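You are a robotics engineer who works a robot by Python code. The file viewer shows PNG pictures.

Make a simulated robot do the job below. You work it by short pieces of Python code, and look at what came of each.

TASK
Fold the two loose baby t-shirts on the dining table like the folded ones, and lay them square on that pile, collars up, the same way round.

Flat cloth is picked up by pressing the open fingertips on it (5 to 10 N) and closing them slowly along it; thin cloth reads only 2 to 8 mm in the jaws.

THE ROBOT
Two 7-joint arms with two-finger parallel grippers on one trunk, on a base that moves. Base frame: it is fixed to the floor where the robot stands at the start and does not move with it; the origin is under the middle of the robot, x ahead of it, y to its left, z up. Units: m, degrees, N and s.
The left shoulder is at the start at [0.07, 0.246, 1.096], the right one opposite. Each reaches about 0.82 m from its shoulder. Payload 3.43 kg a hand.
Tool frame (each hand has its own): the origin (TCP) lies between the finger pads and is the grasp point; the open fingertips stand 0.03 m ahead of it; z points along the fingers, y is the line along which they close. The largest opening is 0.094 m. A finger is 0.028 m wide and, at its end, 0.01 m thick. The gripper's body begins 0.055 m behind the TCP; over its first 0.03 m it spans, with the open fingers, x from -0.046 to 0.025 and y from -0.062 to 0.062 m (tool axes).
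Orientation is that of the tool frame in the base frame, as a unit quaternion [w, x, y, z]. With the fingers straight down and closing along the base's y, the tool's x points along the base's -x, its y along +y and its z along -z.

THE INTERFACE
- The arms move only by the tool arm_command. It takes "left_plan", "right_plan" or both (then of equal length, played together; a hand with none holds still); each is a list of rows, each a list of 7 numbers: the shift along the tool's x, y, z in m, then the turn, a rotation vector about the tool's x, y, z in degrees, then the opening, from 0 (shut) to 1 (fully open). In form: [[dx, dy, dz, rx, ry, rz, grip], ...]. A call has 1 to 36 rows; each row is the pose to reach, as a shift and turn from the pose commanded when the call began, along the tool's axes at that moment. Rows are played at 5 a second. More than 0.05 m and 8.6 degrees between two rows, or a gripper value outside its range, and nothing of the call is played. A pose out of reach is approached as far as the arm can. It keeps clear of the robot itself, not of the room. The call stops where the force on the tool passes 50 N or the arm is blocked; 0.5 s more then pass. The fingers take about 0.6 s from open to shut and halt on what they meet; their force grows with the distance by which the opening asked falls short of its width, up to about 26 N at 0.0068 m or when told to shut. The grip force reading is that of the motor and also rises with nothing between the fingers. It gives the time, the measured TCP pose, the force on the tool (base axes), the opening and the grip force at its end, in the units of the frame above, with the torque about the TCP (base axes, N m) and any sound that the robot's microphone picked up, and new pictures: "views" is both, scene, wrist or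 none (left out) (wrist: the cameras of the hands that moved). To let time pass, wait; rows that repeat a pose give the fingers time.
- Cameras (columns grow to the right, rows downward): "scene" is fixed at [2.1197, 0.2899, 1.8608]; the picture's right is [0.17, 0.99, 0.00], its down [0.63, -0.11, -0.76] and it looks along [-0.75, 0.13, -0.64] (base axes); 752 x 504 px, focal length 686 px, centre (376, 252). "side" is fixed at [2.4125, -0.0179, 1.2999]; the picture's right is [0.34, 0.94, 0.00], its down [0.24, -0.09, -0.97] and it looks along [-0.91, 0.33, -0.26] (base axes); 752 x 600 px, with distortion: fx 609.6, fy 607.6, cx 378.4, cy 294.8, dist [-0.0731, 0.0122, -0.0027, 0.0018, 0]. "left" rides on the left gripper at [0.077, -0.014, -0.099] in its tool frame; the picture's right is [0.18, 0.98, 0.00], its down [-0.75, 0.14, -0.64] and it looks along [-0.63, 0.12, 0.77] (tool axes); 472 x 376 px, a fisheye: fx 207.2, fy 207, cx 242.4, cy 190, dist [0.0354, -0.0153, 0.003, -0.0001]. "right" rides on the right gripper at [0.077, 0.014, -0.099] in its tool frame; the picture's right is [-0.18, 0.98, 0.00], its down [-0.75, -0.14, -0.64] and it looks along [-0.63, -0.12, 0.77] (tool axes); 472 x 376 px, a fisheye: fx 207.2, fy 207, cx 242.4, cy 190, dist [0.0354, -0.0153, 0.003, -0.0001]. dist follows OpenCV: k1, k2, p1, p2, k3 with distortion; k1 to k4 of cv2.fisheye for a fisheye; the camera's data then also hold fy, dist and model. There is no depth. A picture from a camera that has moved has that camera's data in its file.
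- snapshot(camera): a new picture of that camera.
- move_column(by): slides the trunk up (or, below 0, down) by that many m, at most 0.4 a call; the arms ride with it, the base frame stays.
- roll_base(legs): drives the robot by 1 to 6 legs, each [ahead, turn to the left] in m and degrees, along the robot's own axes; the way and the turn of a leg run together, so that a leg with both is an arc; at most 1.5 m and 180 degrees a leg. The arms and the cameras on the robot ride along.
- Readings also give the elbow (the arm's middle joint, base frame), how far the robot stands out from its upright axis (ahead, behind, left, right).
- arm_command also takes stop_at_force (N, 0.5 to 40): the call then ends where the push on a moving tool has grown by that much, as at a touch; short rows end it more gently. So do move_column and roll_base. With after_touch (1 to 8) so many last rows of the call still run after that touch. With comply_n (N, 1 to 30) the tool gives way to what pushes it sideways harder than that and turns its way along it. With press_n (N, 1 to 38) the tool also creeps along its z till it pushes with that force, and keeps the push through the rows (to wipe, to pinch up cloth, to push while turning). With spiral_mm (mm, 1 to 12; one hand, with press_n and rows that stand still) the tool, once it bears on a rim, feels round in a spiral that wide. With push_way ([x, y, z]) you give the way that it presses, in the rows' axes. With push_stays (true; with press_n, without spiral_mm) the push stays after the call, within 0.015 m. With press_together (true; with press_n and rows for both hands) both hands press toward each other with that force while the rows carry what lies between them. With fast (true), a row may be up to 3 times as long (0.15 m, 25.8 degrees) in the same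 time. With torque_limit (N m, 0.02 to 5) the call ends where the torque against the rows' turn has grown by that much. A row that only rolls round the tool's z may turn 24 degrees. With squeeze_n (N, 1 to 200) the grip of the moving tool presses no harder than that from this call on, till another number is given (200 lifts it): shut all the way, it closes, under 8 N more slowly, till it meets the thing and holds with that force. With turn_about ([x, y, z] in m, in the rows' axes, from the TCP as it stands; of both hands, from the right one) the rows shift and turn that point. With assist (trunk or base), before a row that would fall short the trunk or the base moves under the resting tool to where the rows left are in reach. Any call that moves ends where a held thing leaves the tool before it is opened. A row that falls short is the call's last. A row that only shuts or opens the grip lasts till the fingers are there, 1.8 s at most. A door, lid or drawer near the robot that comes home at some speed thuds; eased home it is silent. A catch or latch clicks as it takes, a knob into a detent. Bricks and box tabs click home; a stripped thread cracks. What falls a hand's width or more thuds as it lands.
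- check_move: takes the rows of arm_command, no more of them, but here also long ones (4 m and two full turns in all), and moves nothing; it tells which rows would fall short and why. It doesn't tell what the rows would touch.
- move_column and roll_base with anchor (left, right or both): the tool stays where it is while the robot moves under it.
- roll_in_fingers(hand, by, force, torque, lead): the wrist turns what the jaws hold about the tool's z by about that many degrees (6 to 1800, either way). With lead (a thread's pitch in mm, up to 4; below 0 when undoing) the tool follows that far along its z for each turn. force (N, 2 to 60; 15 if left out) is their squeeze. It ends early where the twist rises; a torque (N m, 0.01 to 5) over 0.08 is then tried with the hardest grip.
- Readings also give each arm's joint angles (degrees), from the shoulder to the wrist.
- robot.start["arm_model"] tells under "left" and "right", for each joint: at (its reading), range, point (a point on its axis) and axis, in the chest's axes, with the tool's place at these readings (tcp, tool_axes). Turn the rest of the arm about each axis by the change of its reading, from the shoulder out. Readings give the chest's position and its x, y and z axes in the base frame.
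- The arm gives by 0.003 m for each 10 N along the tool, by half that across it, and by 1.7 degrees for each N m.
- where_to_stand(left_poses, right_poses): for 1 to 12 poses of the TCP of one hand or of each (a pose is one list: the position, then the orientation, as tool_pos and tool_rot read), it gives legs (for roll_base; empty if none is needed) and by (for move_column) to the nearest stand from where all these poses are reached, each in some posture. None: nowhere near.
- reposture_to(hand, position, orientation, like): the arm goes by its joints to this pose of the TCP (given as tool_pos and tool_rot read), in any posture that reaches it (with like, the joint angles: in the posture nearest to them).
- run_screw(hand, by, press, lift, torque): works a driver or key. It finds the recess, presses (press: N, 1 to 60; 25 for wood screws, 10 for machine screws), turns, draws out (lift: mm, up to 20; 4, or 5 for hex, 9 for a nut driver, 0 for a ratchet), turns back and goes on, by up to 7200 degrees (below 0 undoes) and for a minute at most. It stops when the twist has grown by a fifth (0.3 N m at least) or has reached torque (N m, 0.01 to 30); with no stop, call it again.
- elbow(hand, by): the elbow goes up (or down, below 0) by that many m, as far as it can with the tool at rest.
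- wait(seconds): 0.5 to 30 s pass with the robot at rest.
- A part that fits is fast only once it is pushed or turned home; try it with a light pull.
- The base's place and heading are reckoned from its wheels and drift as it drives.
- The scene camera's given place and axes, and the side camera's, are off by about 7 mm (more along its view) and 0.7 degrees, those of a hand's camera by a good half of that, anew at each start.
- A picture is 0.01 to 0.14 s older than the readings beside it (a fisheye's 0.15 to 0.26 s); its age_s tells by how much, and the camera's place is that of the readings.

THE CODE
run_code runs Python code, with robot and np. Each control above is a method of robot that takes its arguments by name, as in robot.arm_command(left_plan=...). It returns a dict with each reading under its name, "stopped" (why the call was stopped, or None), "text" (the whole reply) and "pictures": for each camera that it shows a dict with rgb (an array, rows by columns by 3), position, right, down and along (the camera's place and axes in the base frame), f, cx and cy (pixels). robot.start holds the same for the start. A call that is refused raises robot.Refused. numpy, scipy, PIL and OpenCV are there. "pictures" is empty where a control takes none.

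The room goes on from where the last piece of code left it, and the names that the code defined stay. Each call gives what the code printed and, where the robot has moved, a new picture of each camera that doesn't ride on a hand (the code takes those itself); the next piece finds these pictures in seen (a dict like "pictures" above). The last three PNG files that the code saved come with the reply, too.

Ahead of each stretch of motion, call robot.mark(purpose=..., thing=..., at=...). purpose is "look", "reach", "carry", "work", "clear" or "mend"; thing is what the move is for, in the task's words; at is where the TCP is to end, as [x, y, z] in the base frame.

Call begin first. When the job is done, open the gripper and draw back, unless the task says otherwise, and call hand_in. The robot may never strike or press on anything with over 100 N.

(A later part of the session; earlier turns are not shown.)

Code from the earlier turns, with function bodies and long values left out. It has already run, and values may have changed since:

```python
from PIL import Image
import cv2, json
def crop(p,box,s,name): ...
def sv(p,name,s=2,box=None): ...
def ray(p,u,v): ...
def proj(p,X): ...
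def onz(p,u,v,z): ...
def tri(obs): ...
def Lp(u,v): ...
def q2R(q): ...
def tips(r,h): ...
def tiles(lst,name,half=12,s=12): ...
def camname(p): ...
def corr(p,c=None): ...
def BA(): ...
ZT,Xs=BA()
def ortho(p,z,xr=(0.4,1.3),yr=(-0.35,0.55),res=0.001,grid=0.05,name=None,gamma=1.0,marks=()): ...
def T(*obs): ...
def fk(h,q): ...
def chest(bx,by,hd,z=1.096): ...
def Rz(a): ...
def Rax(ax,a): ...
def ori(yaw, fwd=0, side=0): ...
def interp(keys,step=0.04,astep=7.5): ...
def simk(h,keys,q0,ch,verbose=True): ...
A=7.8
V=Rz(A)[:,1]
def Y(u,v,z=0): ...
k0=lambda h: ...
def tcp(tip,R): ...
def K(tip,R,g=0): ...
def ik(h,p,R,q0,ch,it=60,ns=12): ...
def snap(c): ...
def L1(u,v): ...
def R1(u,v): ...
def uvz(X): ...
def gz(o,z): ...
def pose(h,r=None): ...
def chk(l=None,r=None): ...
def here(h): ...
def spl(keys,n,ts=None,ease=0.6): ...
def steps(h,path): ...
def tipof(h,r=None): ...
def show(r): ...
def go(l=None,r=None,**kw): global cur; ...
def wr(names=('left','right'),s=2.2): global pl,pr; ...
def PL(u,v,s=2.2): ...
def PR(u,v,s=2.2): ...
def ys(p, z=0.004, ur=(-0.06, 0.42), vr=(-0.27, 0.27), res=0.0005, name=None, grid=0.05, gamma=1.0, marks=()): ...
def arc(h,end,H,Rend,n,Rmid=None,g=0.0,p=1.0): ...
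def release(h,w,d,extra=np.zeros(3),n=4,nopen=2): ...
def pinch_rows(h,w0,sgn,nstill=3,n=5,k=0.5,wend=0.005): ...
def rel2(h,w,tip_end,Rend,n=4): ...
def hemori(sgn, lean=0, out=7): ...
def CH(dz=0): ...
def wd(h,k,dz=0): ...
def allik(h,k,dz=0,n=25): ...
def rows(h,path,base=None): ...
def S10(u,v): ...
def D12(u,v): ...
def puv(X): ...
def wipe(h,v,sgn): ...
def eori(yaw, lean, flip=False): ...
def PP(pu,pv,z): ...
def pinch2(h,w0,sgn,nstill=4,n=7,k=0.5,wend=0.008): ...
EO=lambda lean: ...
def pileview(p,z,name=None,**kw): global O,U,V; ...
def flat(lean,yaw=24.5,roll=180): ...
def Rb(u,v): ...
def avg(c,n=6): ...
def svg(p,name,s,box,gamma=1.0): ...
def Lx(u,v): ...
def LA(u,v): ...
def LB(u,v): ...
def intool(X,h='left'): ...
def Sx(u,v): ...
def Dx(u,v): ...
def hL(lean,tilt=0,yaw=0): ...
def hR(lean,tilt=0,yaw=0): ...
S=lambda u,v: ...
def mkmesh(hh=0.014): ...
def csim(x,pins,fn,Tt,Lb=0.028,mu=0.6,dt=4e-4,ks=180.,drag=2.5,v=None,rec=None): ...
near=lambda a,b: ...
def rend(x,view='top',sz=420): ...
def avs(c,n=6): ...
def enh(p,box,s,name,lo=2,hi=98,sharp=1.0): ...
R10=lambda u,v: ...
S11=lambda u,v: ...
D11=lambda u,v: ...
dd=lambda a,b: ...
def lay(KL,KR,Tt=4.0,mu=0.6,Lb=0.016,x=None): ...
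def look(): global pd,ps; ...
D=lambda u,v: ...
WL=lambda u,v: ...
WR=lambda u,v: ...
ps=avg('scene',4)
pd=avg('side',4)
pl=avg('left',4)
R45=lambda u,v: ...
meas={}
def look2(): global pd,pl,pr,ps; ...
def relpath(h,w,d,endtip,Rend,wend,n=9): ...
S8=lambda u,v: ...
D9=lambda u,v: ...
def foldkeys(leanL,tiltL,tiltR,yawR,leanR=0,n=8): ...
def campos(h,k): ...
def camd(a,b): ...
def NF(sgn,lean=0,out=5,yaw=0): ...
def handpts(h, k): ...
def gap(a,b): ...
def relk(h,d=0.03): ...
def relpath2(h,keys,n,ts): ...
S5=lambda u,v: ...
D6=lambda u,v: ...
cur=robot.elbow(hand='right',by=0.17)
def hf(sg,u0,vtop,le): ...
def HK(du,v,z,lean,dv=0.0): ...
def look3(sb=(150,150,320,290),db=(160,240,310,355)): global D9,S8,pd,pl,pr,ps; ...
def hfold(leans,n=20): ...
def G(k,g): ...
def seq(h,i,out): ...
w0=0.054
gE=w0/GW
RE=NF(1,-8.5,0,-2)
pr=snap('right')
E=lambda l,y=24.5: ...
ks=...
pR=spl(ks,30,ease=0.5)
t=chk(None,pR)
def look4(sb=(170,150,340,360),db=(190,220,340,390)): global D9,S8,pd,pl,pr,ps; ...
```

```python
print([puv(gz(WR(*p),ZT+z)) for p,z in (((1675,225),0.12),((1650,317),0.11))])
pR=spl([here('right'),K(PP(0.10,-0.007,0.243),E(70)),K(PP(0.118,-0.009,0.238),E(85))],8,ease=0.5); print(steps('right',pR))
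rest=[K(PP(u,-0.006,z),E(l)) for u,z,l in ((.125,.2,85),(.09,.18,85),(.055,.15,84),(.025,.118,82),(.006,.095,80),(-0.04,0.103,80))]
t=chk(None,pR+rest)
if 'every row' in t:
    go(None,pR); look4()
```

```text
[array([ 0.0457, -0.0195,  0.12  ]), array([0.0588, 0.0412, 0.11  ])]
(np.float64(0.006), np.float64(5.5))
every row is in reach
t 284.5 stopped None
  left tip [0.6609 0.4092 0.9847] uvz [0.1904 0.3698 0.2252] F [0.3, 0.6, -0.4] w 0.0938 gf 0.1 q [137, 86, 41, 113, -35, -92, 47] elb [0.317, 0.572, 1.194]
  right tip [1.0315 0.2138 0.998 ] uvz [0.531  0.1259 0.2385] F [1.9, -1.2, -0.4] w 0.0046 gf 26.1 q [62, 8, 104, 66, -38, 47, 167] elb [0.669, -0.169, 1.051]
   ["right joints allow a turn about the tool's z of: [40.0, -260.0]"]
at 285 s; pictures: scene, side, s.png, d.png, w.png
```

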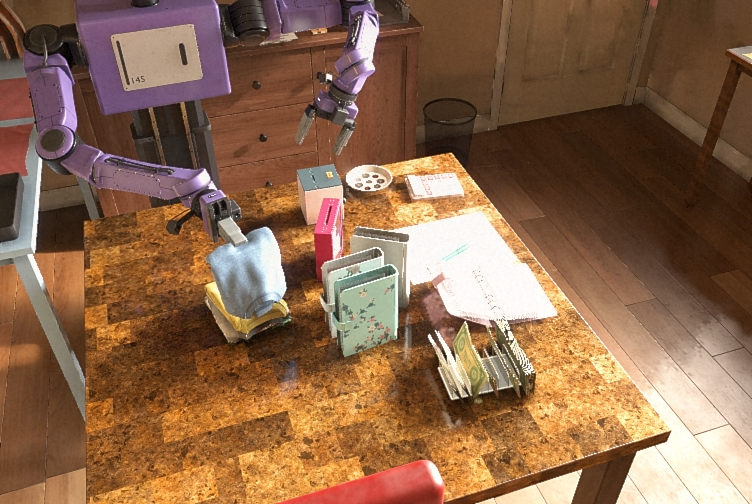

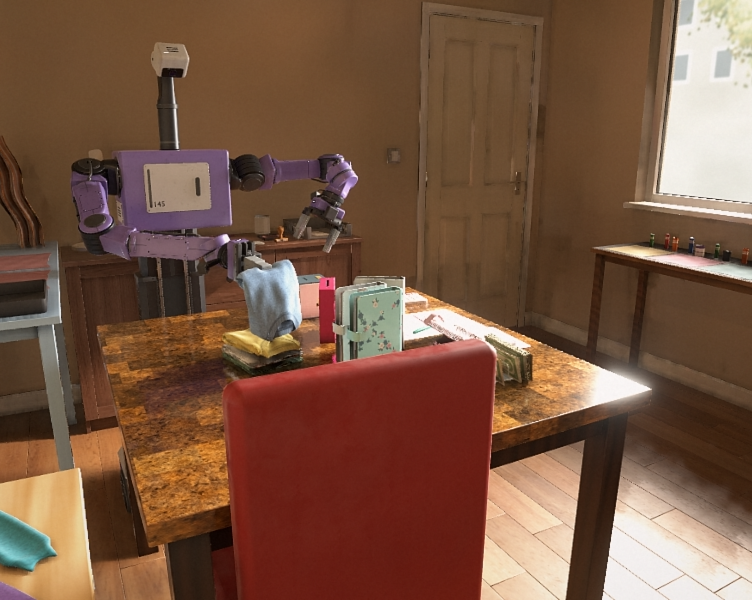

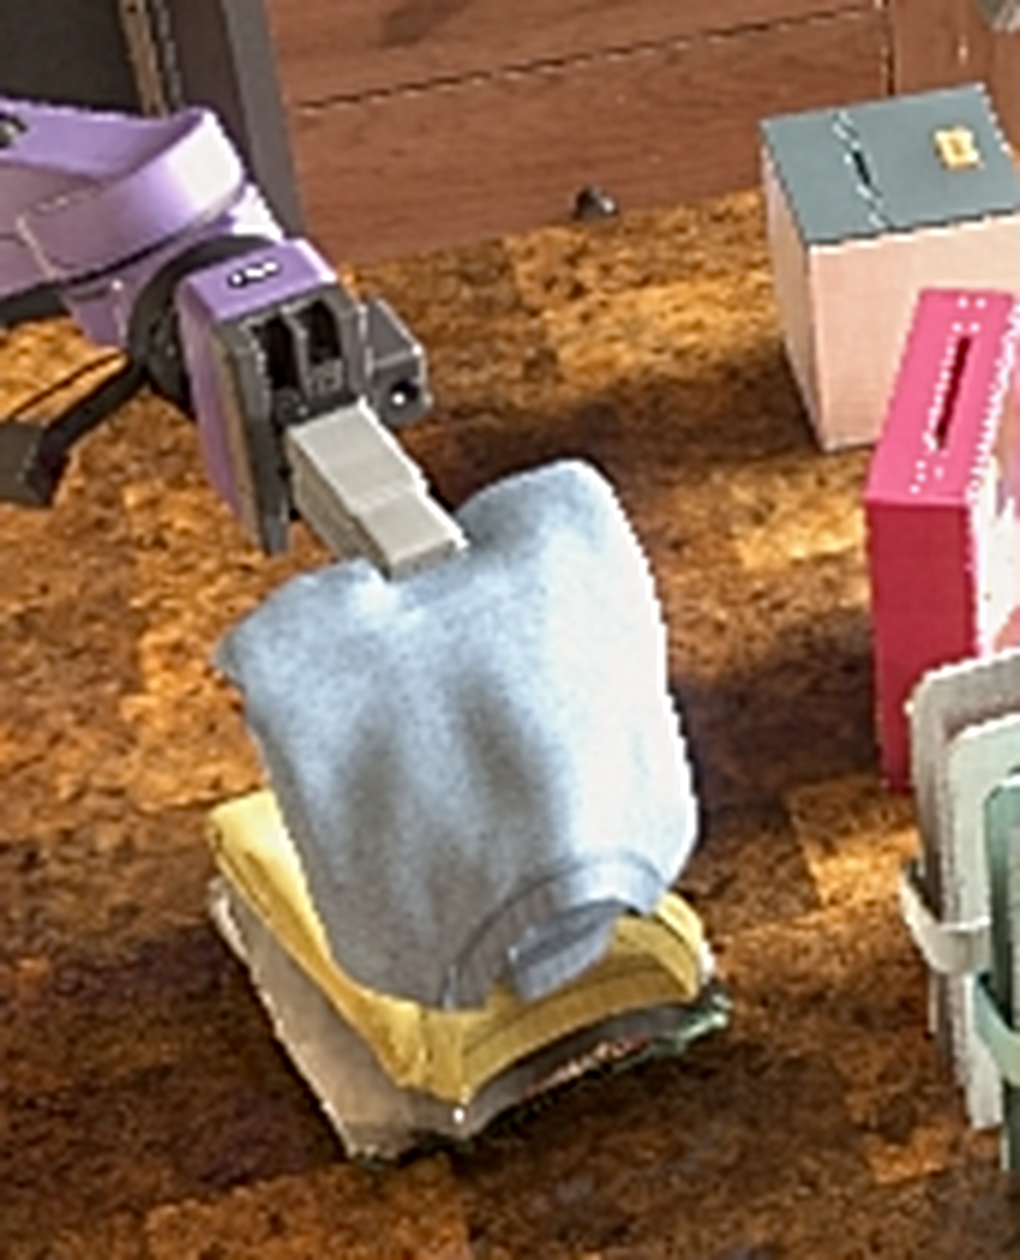

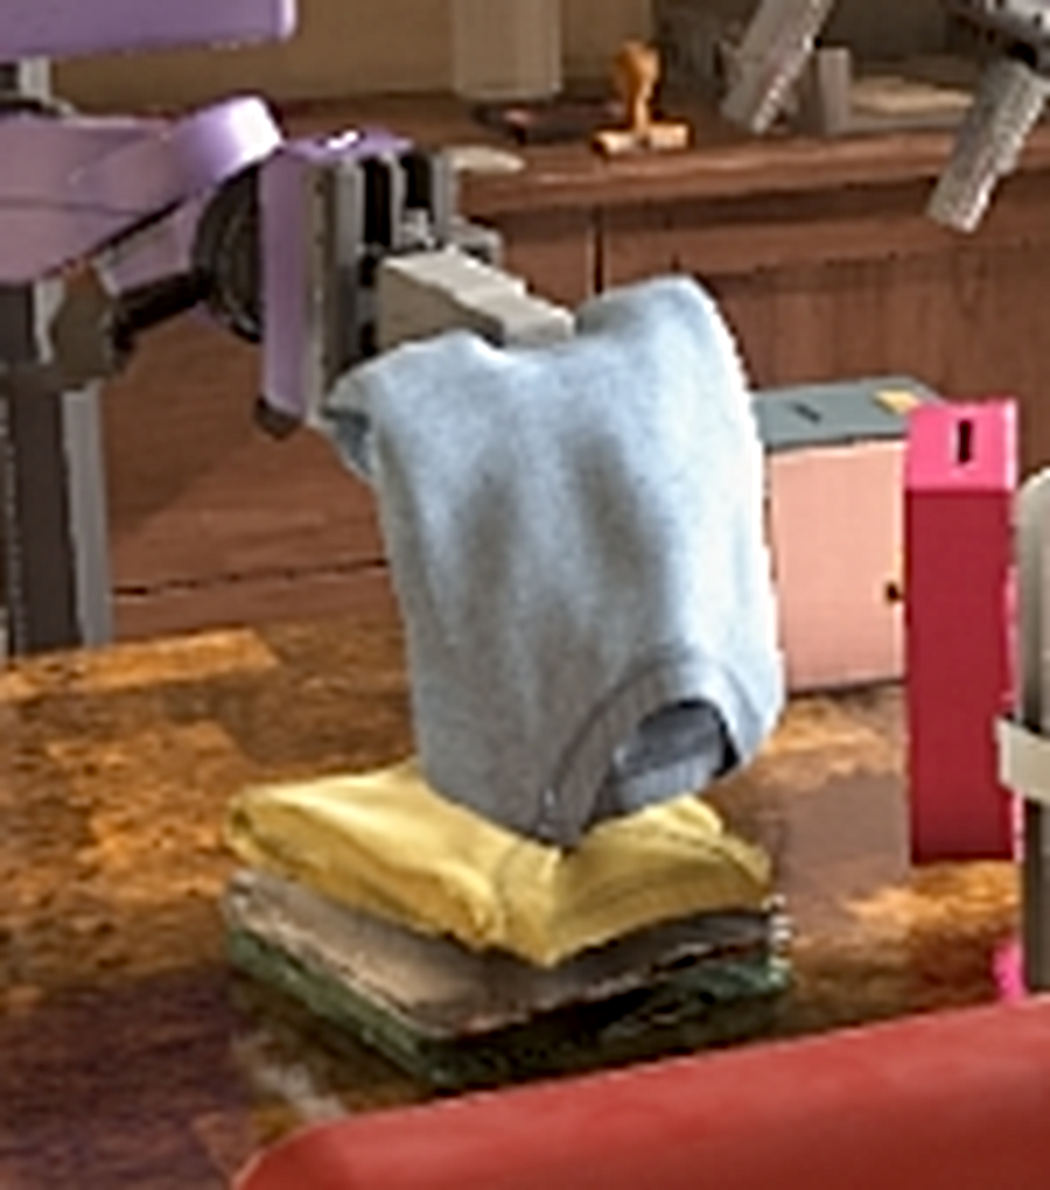

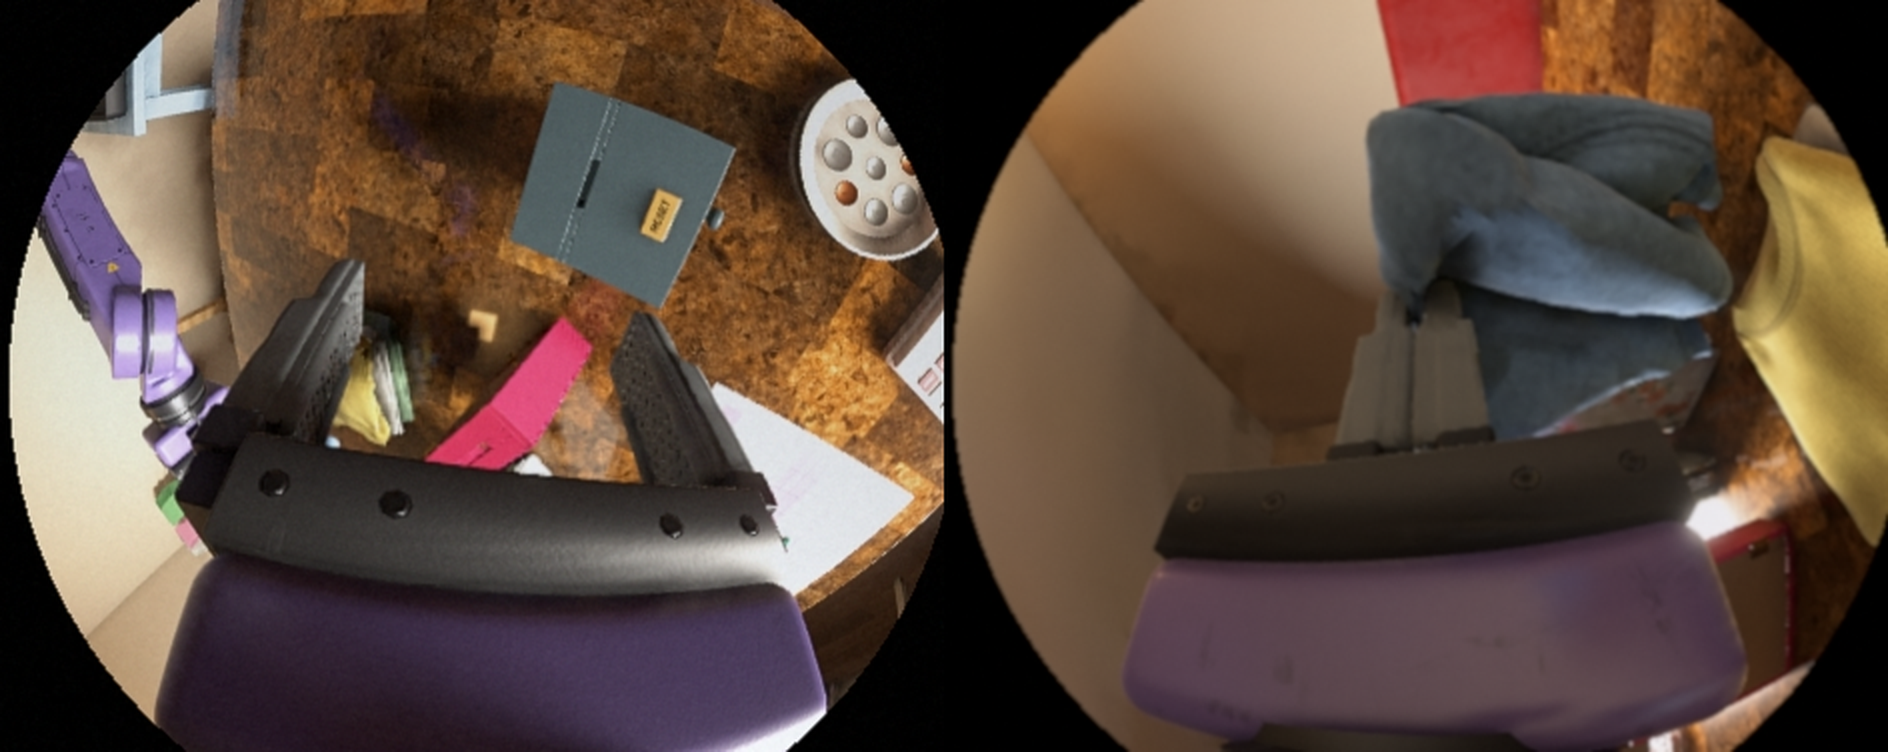

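```python
print(puv(tipof('right')),puv(pr['position']))
for n,o in {'collarR':(S8(480,1008),D9(570,850),WR(1710,210)),'collarL':(S8(645,912),D9(742,765)),'shR':(S8(345,975),D9(432,790),WR(1710,115)),'shL':(S8(697,840),D9(782,705)),'neck':(S8(590,905),D9(680,700)),'foldR':(S8(212,660),D9(325,400),WR(1372,120)),'foldL':(S8(575,462),D9(688,278))}.items():
    r=T(*o); meas[n]=puv(r[0]); print(n,meas[n],r[1])
for p in ((1730,290),(1700,316),(1712,355),(1670,375)): print(p,[puv(gz(WR(*p),ZT+z)).tolist() for z in (0.11,0.12,0.13)])
```

```text
[ 0.1184 -0.0091  0.2385] [-0.012  -0.0861  0.2343]
collarR [ 0.1553 -0.0276  0.0828] [0.0024, 0.004, 0.0061]
collarL [0.1611 0.0352 0.0968] [0.0011, 0.0011]
shR [ 0.1373 -0.0713  0.1062] [0.0022, 0.0004, 0.0022]
shL [0.1508 0.0621 0.1097] [0.0001, 0.0001]
neck [0.1732 0.0063 0.1274] [0.0027, 0.0027]
foldR [ 0.1091 -0.0839  0.237 ] [0.0011, 0.0034, 0.003]
foldL [0.1089 0.0563 0.2551] [0.0025, 0.0025]
(1730, 290) [[0.1075, -0.0053, 0.11], [0.0975, -0.012, 0.12], [0.0876, -0.0188, 0.13]]
(1700, 316) [[0.1238, 0.0179, 0.11], [0.1125, 0.0092, 0.12], [0.1013, 0.0005, 0.13]]
(1712, 355) [[0.1088, 0.0302, 0.11], [0.0987, 0.0206, 0.12], [0.0887, 0.0109, 0.13]]
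(1670, 375) [[0.1375, 0.0658, 0.11], [0.1251, 0.0532, 0.12], [0.1128, 0.0407, 0.13]]
at 285 s; pictures: none, as the robot has not moved
```

```python
pr=avg('right',8)
im=enh(pr,(190,30,420,240),6,None,sharp=0.8,lo=0.5,hi=97); im=np.ascontiguousarray(im)
c=corr(pr)
for n in ('collarR','collarL','shR','shL','neck','foldR','foldL'):
    uv=proj(c,PP(*meas[n])); x,y=int((uv[0]-190)*6),int((uv[1]-30)*6); cv2.drawMarker(im,(x,y),(255,0,0),cv2.MARKER_CROSS,14,2); cv2.putText(im,n,(x+5,y-5),0,0.6,(255,255,0),2)
Image.fromarray(im).save('r.png')
```

```text
at 285 s; pictures: r.png
```

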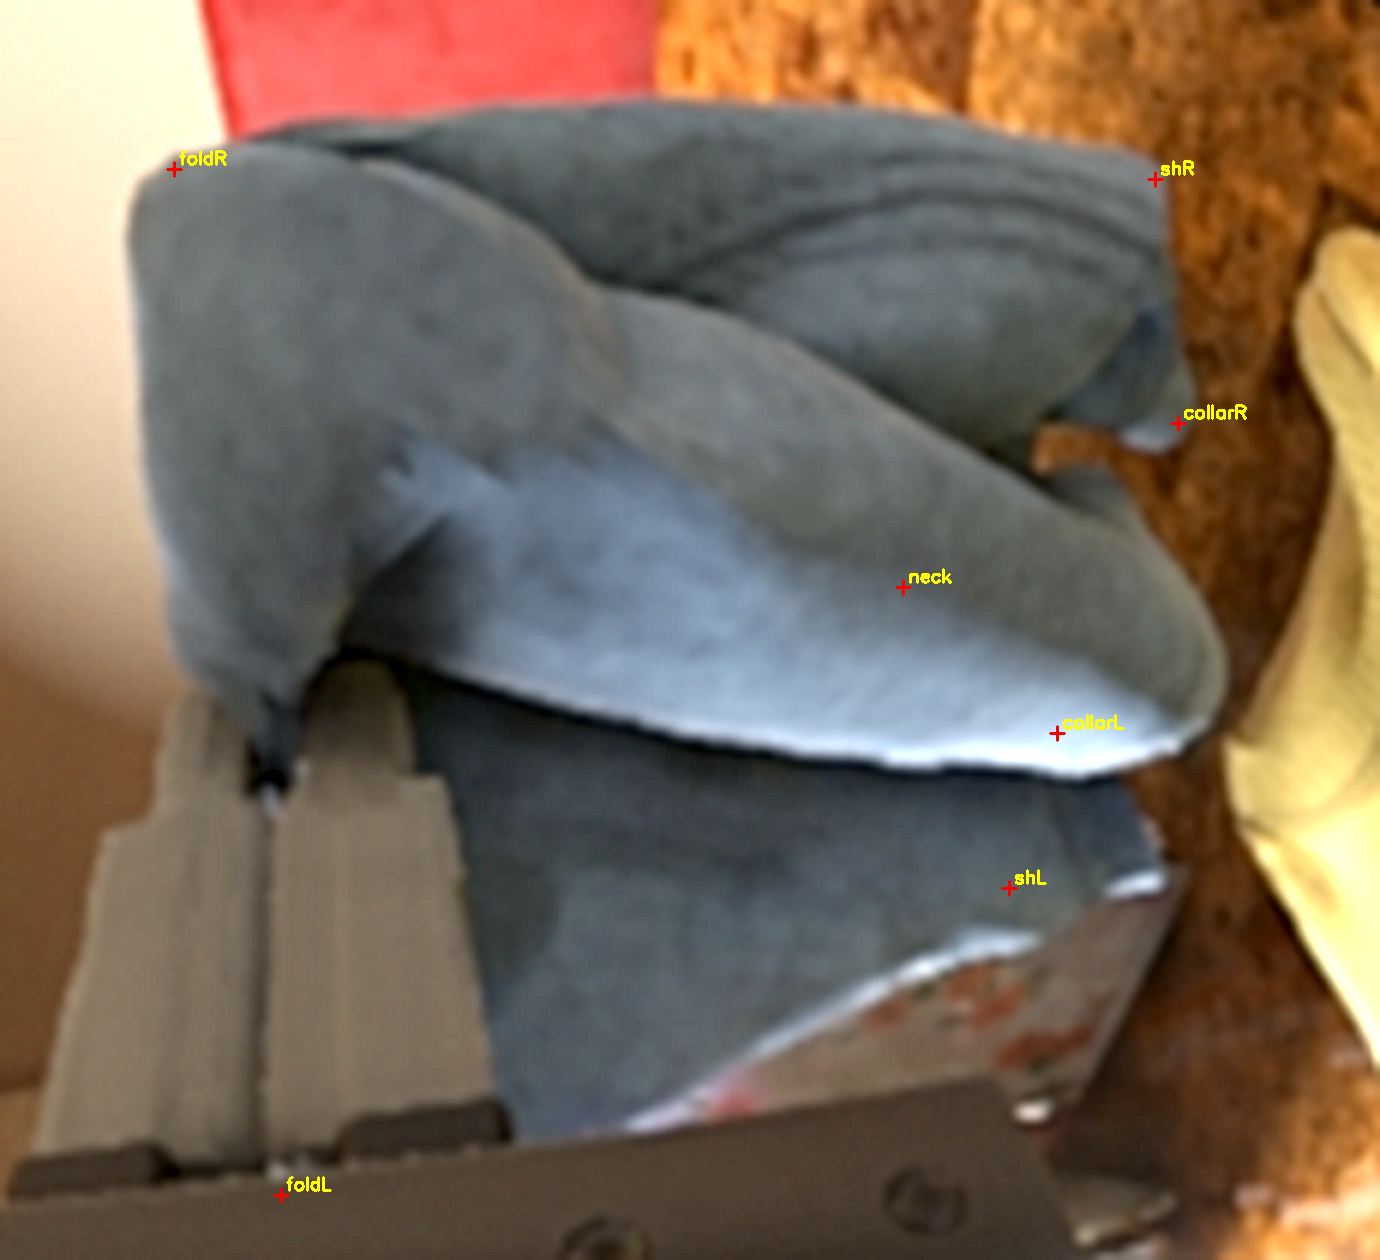

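```python
k1=[K(PP(u,v,z),E(l,y)) for u,v,z,l,y in ((.14,-.013,.213,85,24.5),(.146,-.014,.183,85,24.5),(.12,-.011,.177,85,24),(.085,-.006,.172,84,23))]
k2=[K(PP(u,v,z),E(l,y)) for u,v,z,l,y in ((.053,-.002,.156,82,22),(.025,.002,.13,79,21),(.007,.004,.1,76,20),(-0.04,-0.0,0.113,76,20))]
pR=spl([here('right')]+k1,13,ease=0.5); print(steps('right',pR))
t=chk(None,pR+k2)
q=cur['right_joint angles']
for k in k1+k2:
    q,e,pts=ik('right',k[0],k[1],q,CH(),ns=3); print(q.round(0),pts[3].round(2),pts[5].round(2),round(e,4))
if 'every row' in t:
    go(None,pR); look4()
```

```text
(np.float64(0.016), np.float64(0.4))
every row is in reach
[ 56.   0. 115.  54. -46.  37. 168.] [ 0.65 -0.14  1.03] [0.85 0.13 0.99] 0.0
[ 48.  -8. 134.  45. -64.  26. 170.] [ 0.62 -0.1   1.01] [0.86 0.13 0.96] 0.0001
[ 45.  -2. 126.  56. -58.  34. 166.] [ 0.62 -0.13  0.99] [0.83 0.12 0.96] 0.0
[ 43.   4. 120.  68. -54.  44. 161.] [ 0.62 -0.16  0.98] [0.8  0.12 0.95] 0.0
[ 39.   8. 119.  76. -53.  50. 157.] [ 0.61 -0.18  0.97] [0.77 0.11 0.95] 0.0
[ 35.   9. 117.  80. -54.  55. 154.] [ 0.59 -0.19  0.95] [0.74 0.11 0.93] 0.0
[ 33.   9. 116.  80. -54.  57. 154.] [ 0.58 -0.2   0.95] [0.72 0.11 0.91] 0.0
[ 29.  16. 115.  94. -56.  64. 149.] [ 0.57 -0.23  0.94] [0.68 0.08 0.93] 0.0
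t 288.4 stopped None
  left tip [0.6608 0.4092 0.9849] uvz [0.1903 0.3698 0.2254] F [0.4, 0.5, -0.1] w 0.0938 gf 0.0 q [137, 86, 42, 113, -35, -92, 47] elb [0.317, 0.572, 1.194]
  right tip [0.9997 0.2031 0.9319] uvz [0.498  0.1196 0.1724] F [2.4, -0.9, -0.8] w 0.0046 gf 25.8 q [40, 2, 126, 68, -56, 41, 158] elb [0.605, -0.157, 0.968]
   ["right joints allow a turn about the tool's z of: [30.0, -360.0]"]
at 289 s; pictures: scene, side, s.png, d.png, w.png
```

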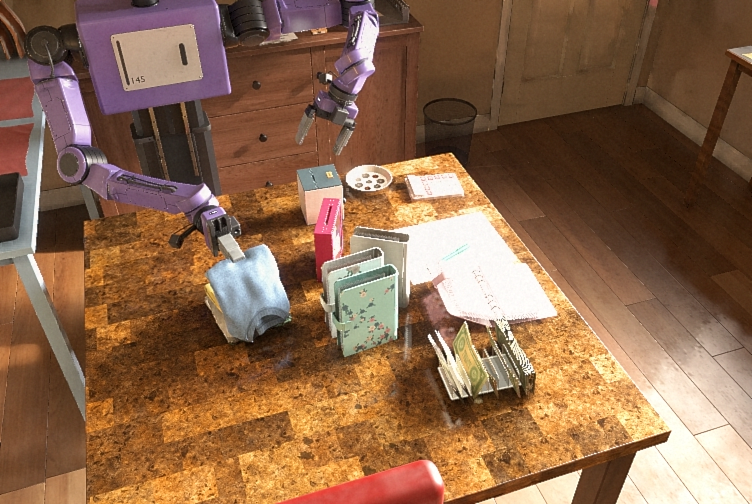

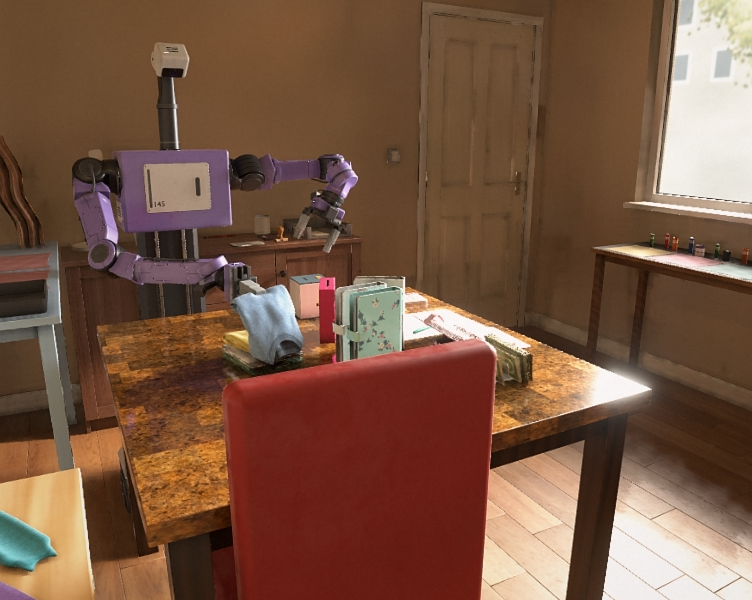

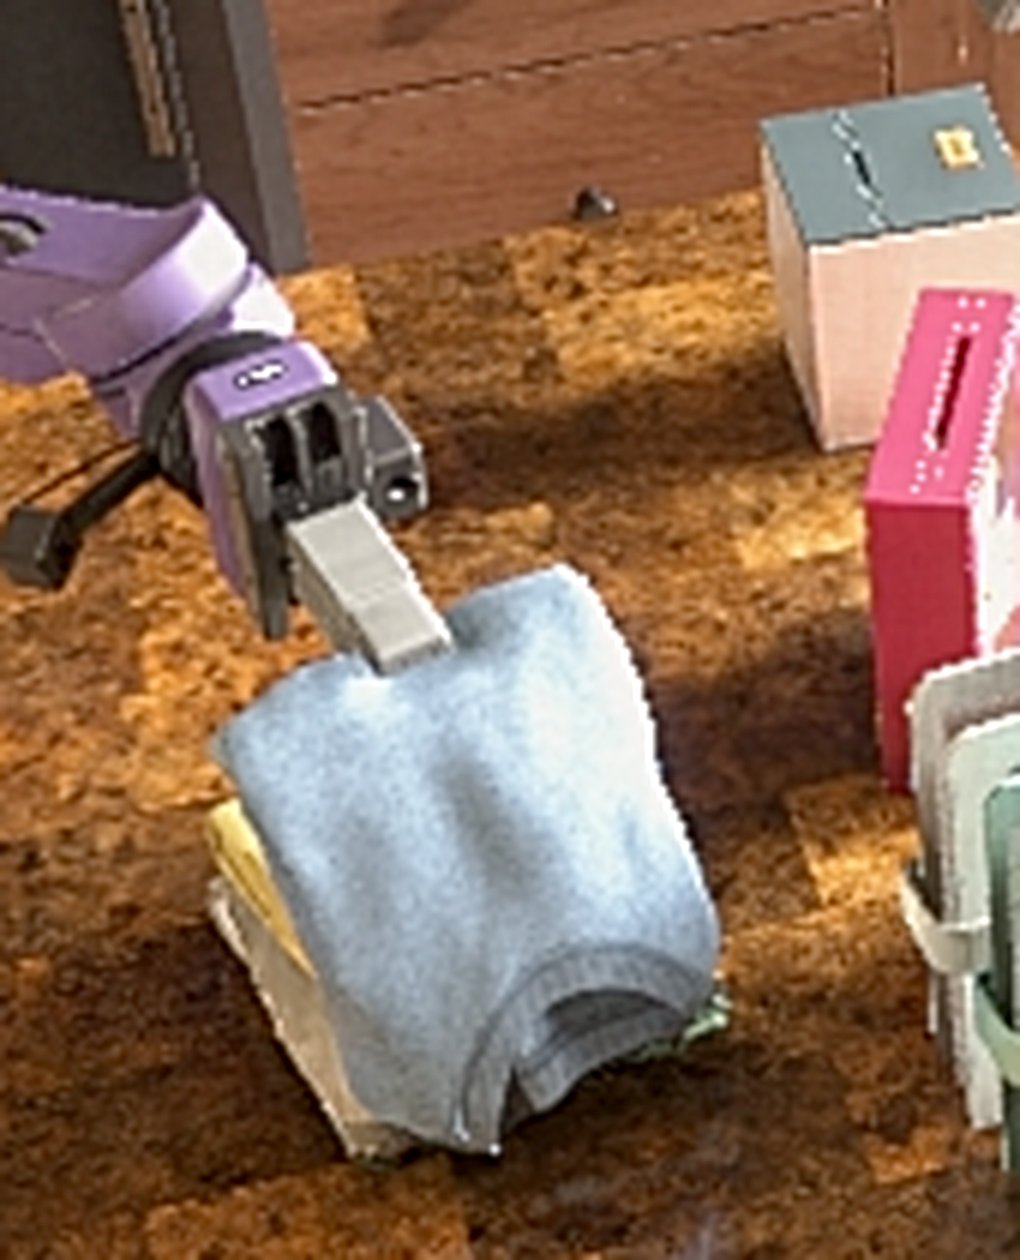

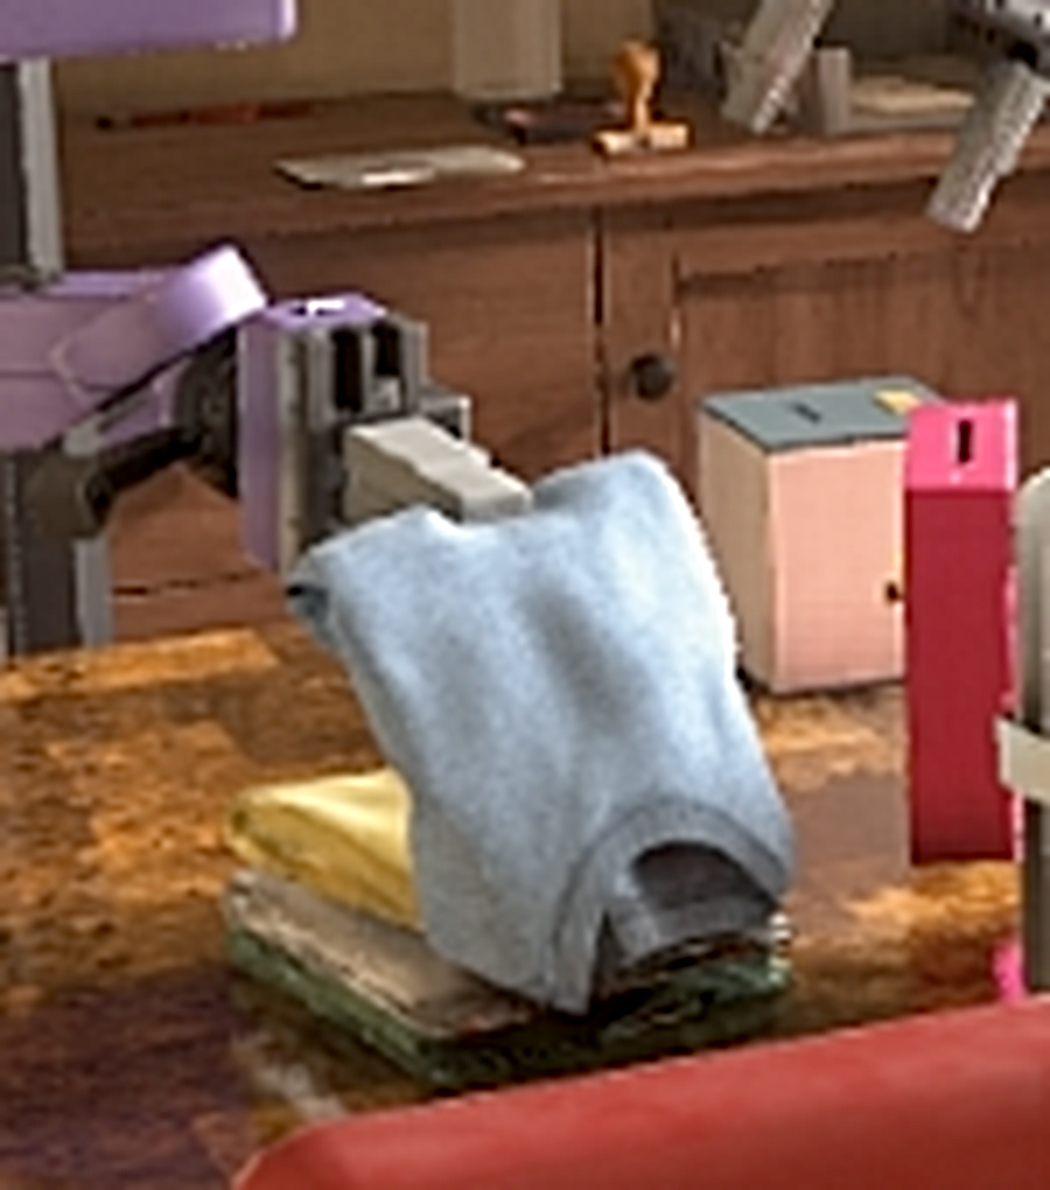

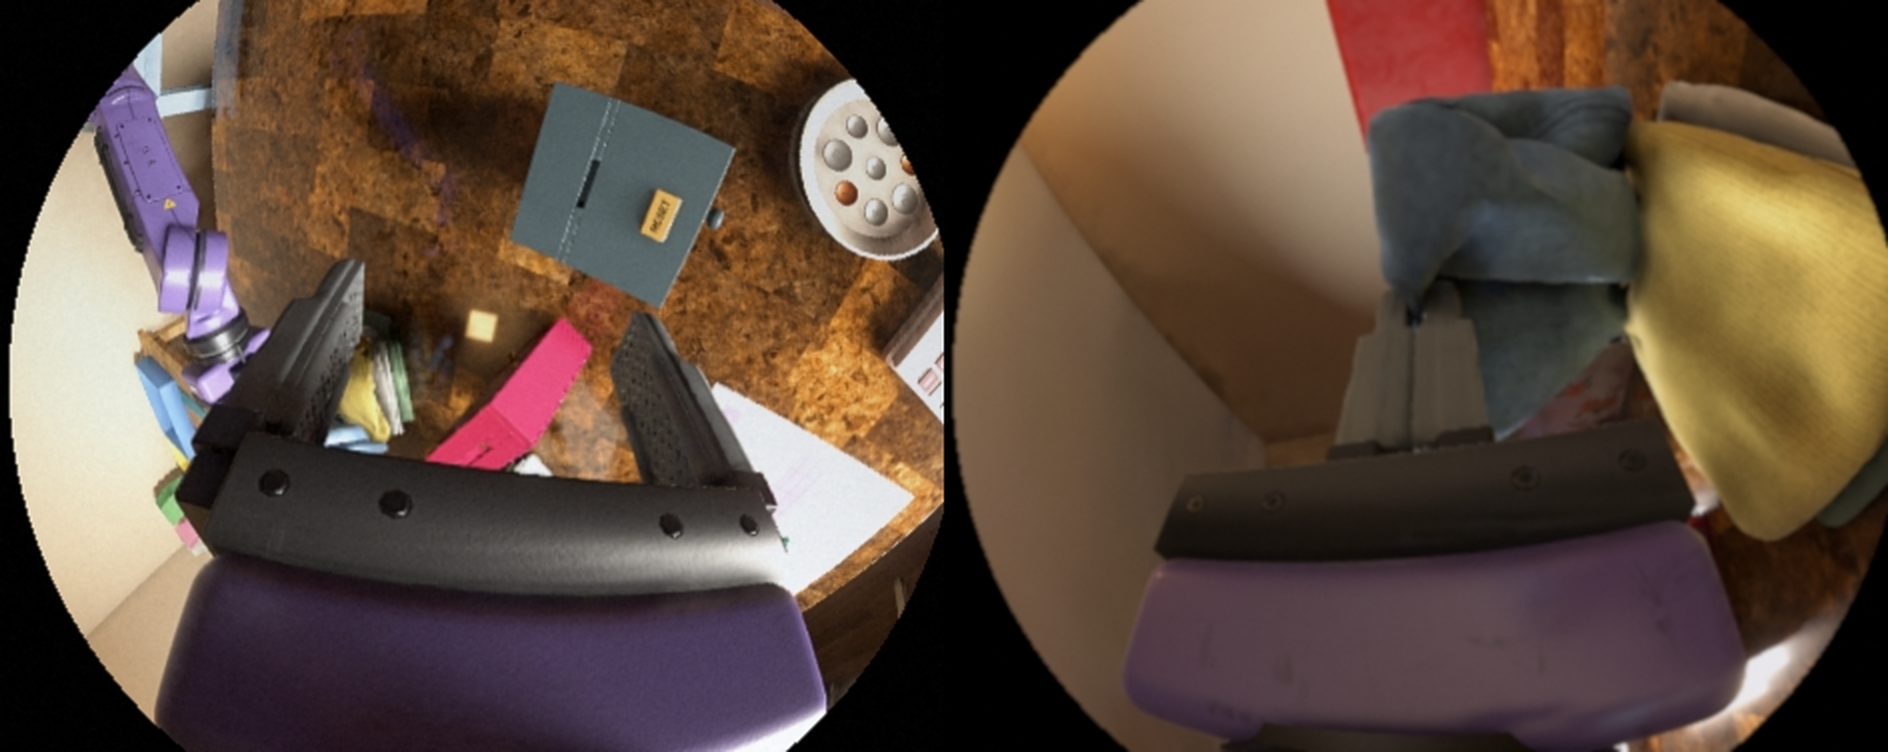

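```python
print(puv(tipof('right')))
for n,o in {'collarR':(S8(497,1152),D9(585,1015)),'collarL':(S8(710,985),D9(790,900)),'shR':(S8(372,1110),D9(430,945),WR(1630,92)),'neck':(S8(615,992),D9(690,842)),'foldR':(S8(208,750),D9(287,580),WR(1374,118)),'foldL':(S8(570,566),D9(645,452))}.items():
    r=T(*o); meas[n]=puv(r[0]); print(n,meas[n],r[1])
k2=[K(PP(u,v,z),E(l,y)) for u,v,z,l,y in ((.052,-.001,.157,82,22),(.022,.003,.132,79,20.5),(.004,.005,.104,76,19.5))]
pR=spl([here('right')]+k2,10,ease=0.5); print(steps('right',pR))
t=chk(None,pR)
if 'every row' in t:
    go(None,pR); look4((170,210,340,360),(190,270,340,390))
```

```text
[ 0.085  -0.0057  0.1724]
collarR [ 0.1711 -0.0387  0.0284] [0.0001, 0.0001]
collarL [0.1534 0.0598 0.0401] [0.0008, 0.0008]
shR [ 0.1457 -0.0767  0.0533] [0.0049, 0.004, 0.0017]
neck [0.1648 0.0143 0.0738] [0.0028, 0.0028]
foldR [ 0.0738 -0.0811  0.1701] [0.001, 0.0039, 0.0032]
foldL [0.0764 0.0611 0.1867] [0.0005, 0.0005]
(np.float64(0.016), np.float64(1.4))
every row is in reach
t 291.2 stopped None
  left tip [0.6608 0.4092 0.9848] uvz [0.1903 0.3698 0.2253] F [0.2, 0.7, -0.4] w 0.0938 gf 0.1 q [137, 86, 42, 113, -35, -92, 47] elb [0.317, 0.572, 1.193]
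  right tip [0.9211 0.179  0.8632] uvz [0.4169 0.1064 0.1037] F [2.2, -1.1, 0.5] w 0.0046 gf 26.0 q [28, 7, 122, 82, -56, 55, 149] elb [0.562, -0.188, 0.932]
   ["right joints allow a turn about the tool's z of: [30.0, -360.0]"]
at 291 s; pictures: scene, side, s.png, d.png, w.png
```

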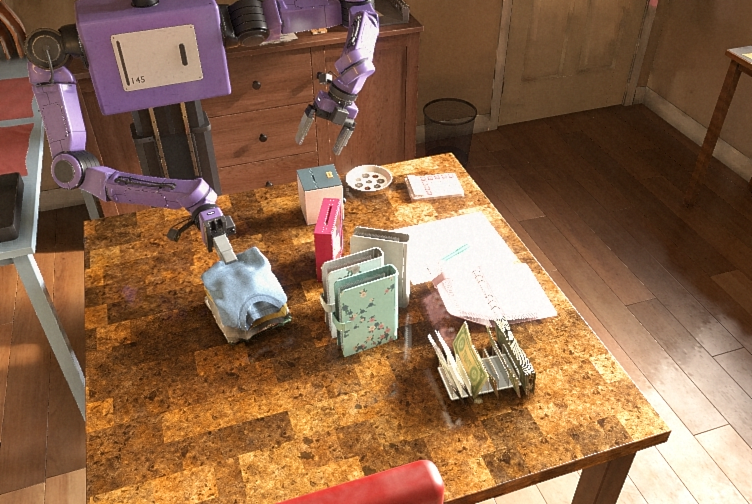

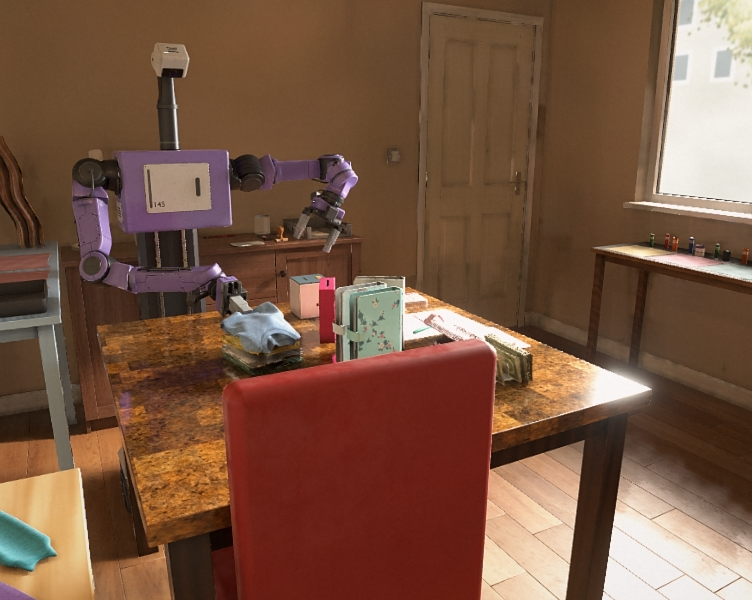

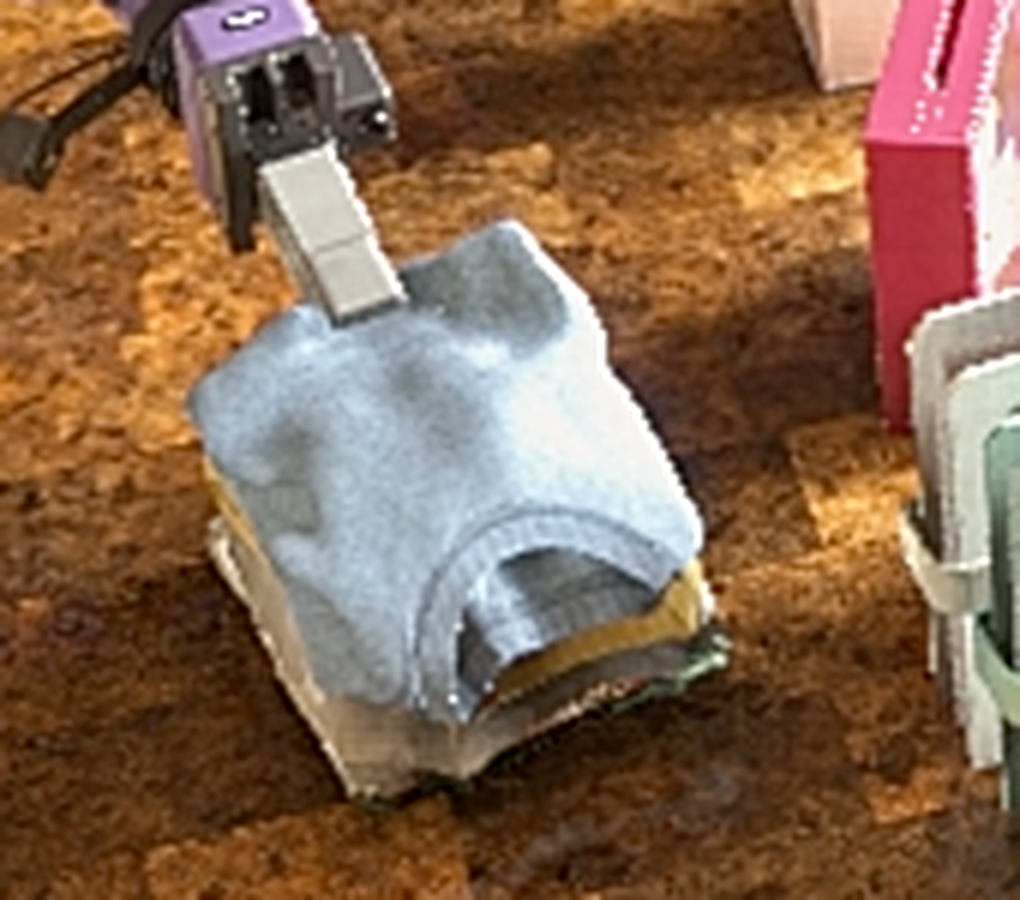

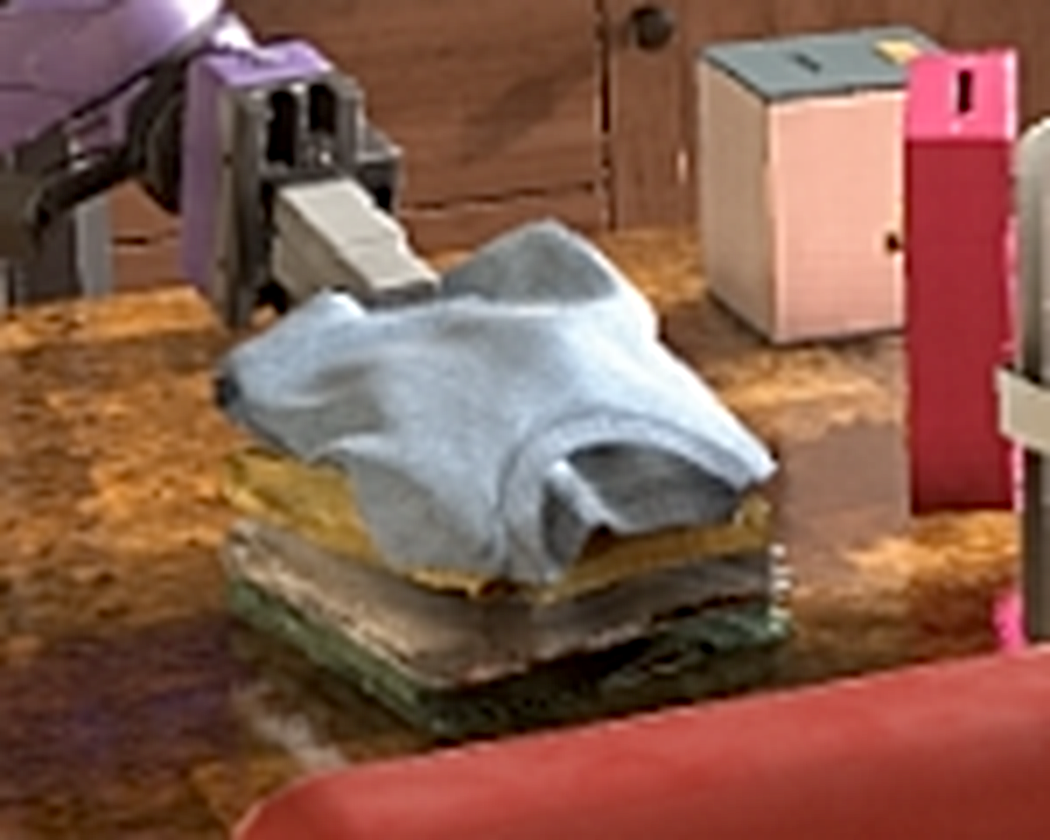

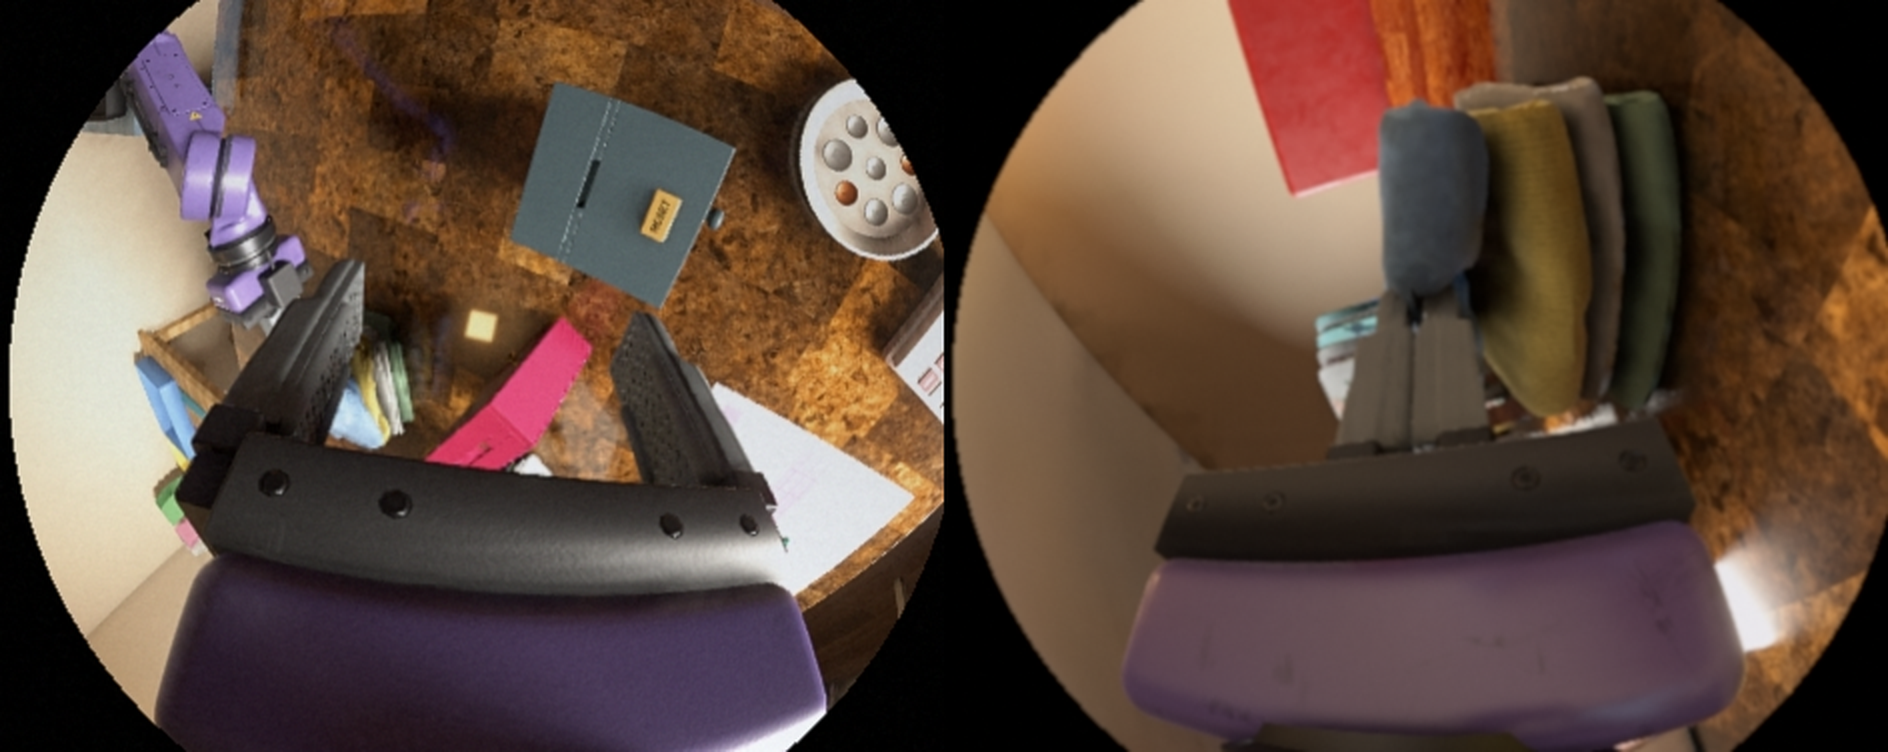

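```python
print(puv(tipof('right')))
for n,o in {'collarR':(S8(465,722),D9(545,583)),'collarL':(S8(668,590),D9(745,492)),'shL':(S8(702,535),D9(777,468)),'shR':(S8(325,692),D9(385,565)),'neck':(S8(545,545),D9(620,443)),'foldR':(S8(186,405),D9(220,372),WR(1400,112)),'foldL':(S8(512,220),D9(552,222)),'yNearR':(S8(205,465),D9(226,462),WR(1545,105)),'yColL':(S8(700,625),D9(768,545)),'beigeFarR':(S8(352,795),D9(432,685))}.items():
    r=T(*o); meas[n]=puv(r[0]); print(n,meas[n],r[1])
pileview(ps,0.08,'p.png',grid=0.02)
enh(pr,(180,20,400,230),5,'r.png',sharp=0.6,lo=1,hi=99);
```

```text
[0.0035 0.005  0.1037]
collarR [ 0.1561 -0.0414  0.0535] [0.001, 0.001]
collarL [0.1494 0.0458 0.0633] [0.0004, 0.0004]
shL [0.1319 0.0713 0.0624] [0.0011, 0.0011]
shR [ 0.1177 -0.0774  0.0583] [0.0019, 0.0019]
neck [0.1217 0.0134 0.082 ] [0.0002, 0.0002]
foldR [-0.0047 -0.0674  0.0976] [0.0018, 0.0016, 0.0017]
foldL [0.0024 0.0692 0.127 ] [0.0012, 0.0012]
yNearR [-0.0162 -0.062   0.0577] [0.0009, 0.0019, 0.0028]
yColL [0.1508 0.0549 0.0418] [0.0014, 0.0014]
beigeFarR [ 0.1392 -0.0791  0.0236] [0.0015, 0.0015]
at 291 s; pictures: p.png, r.png
```

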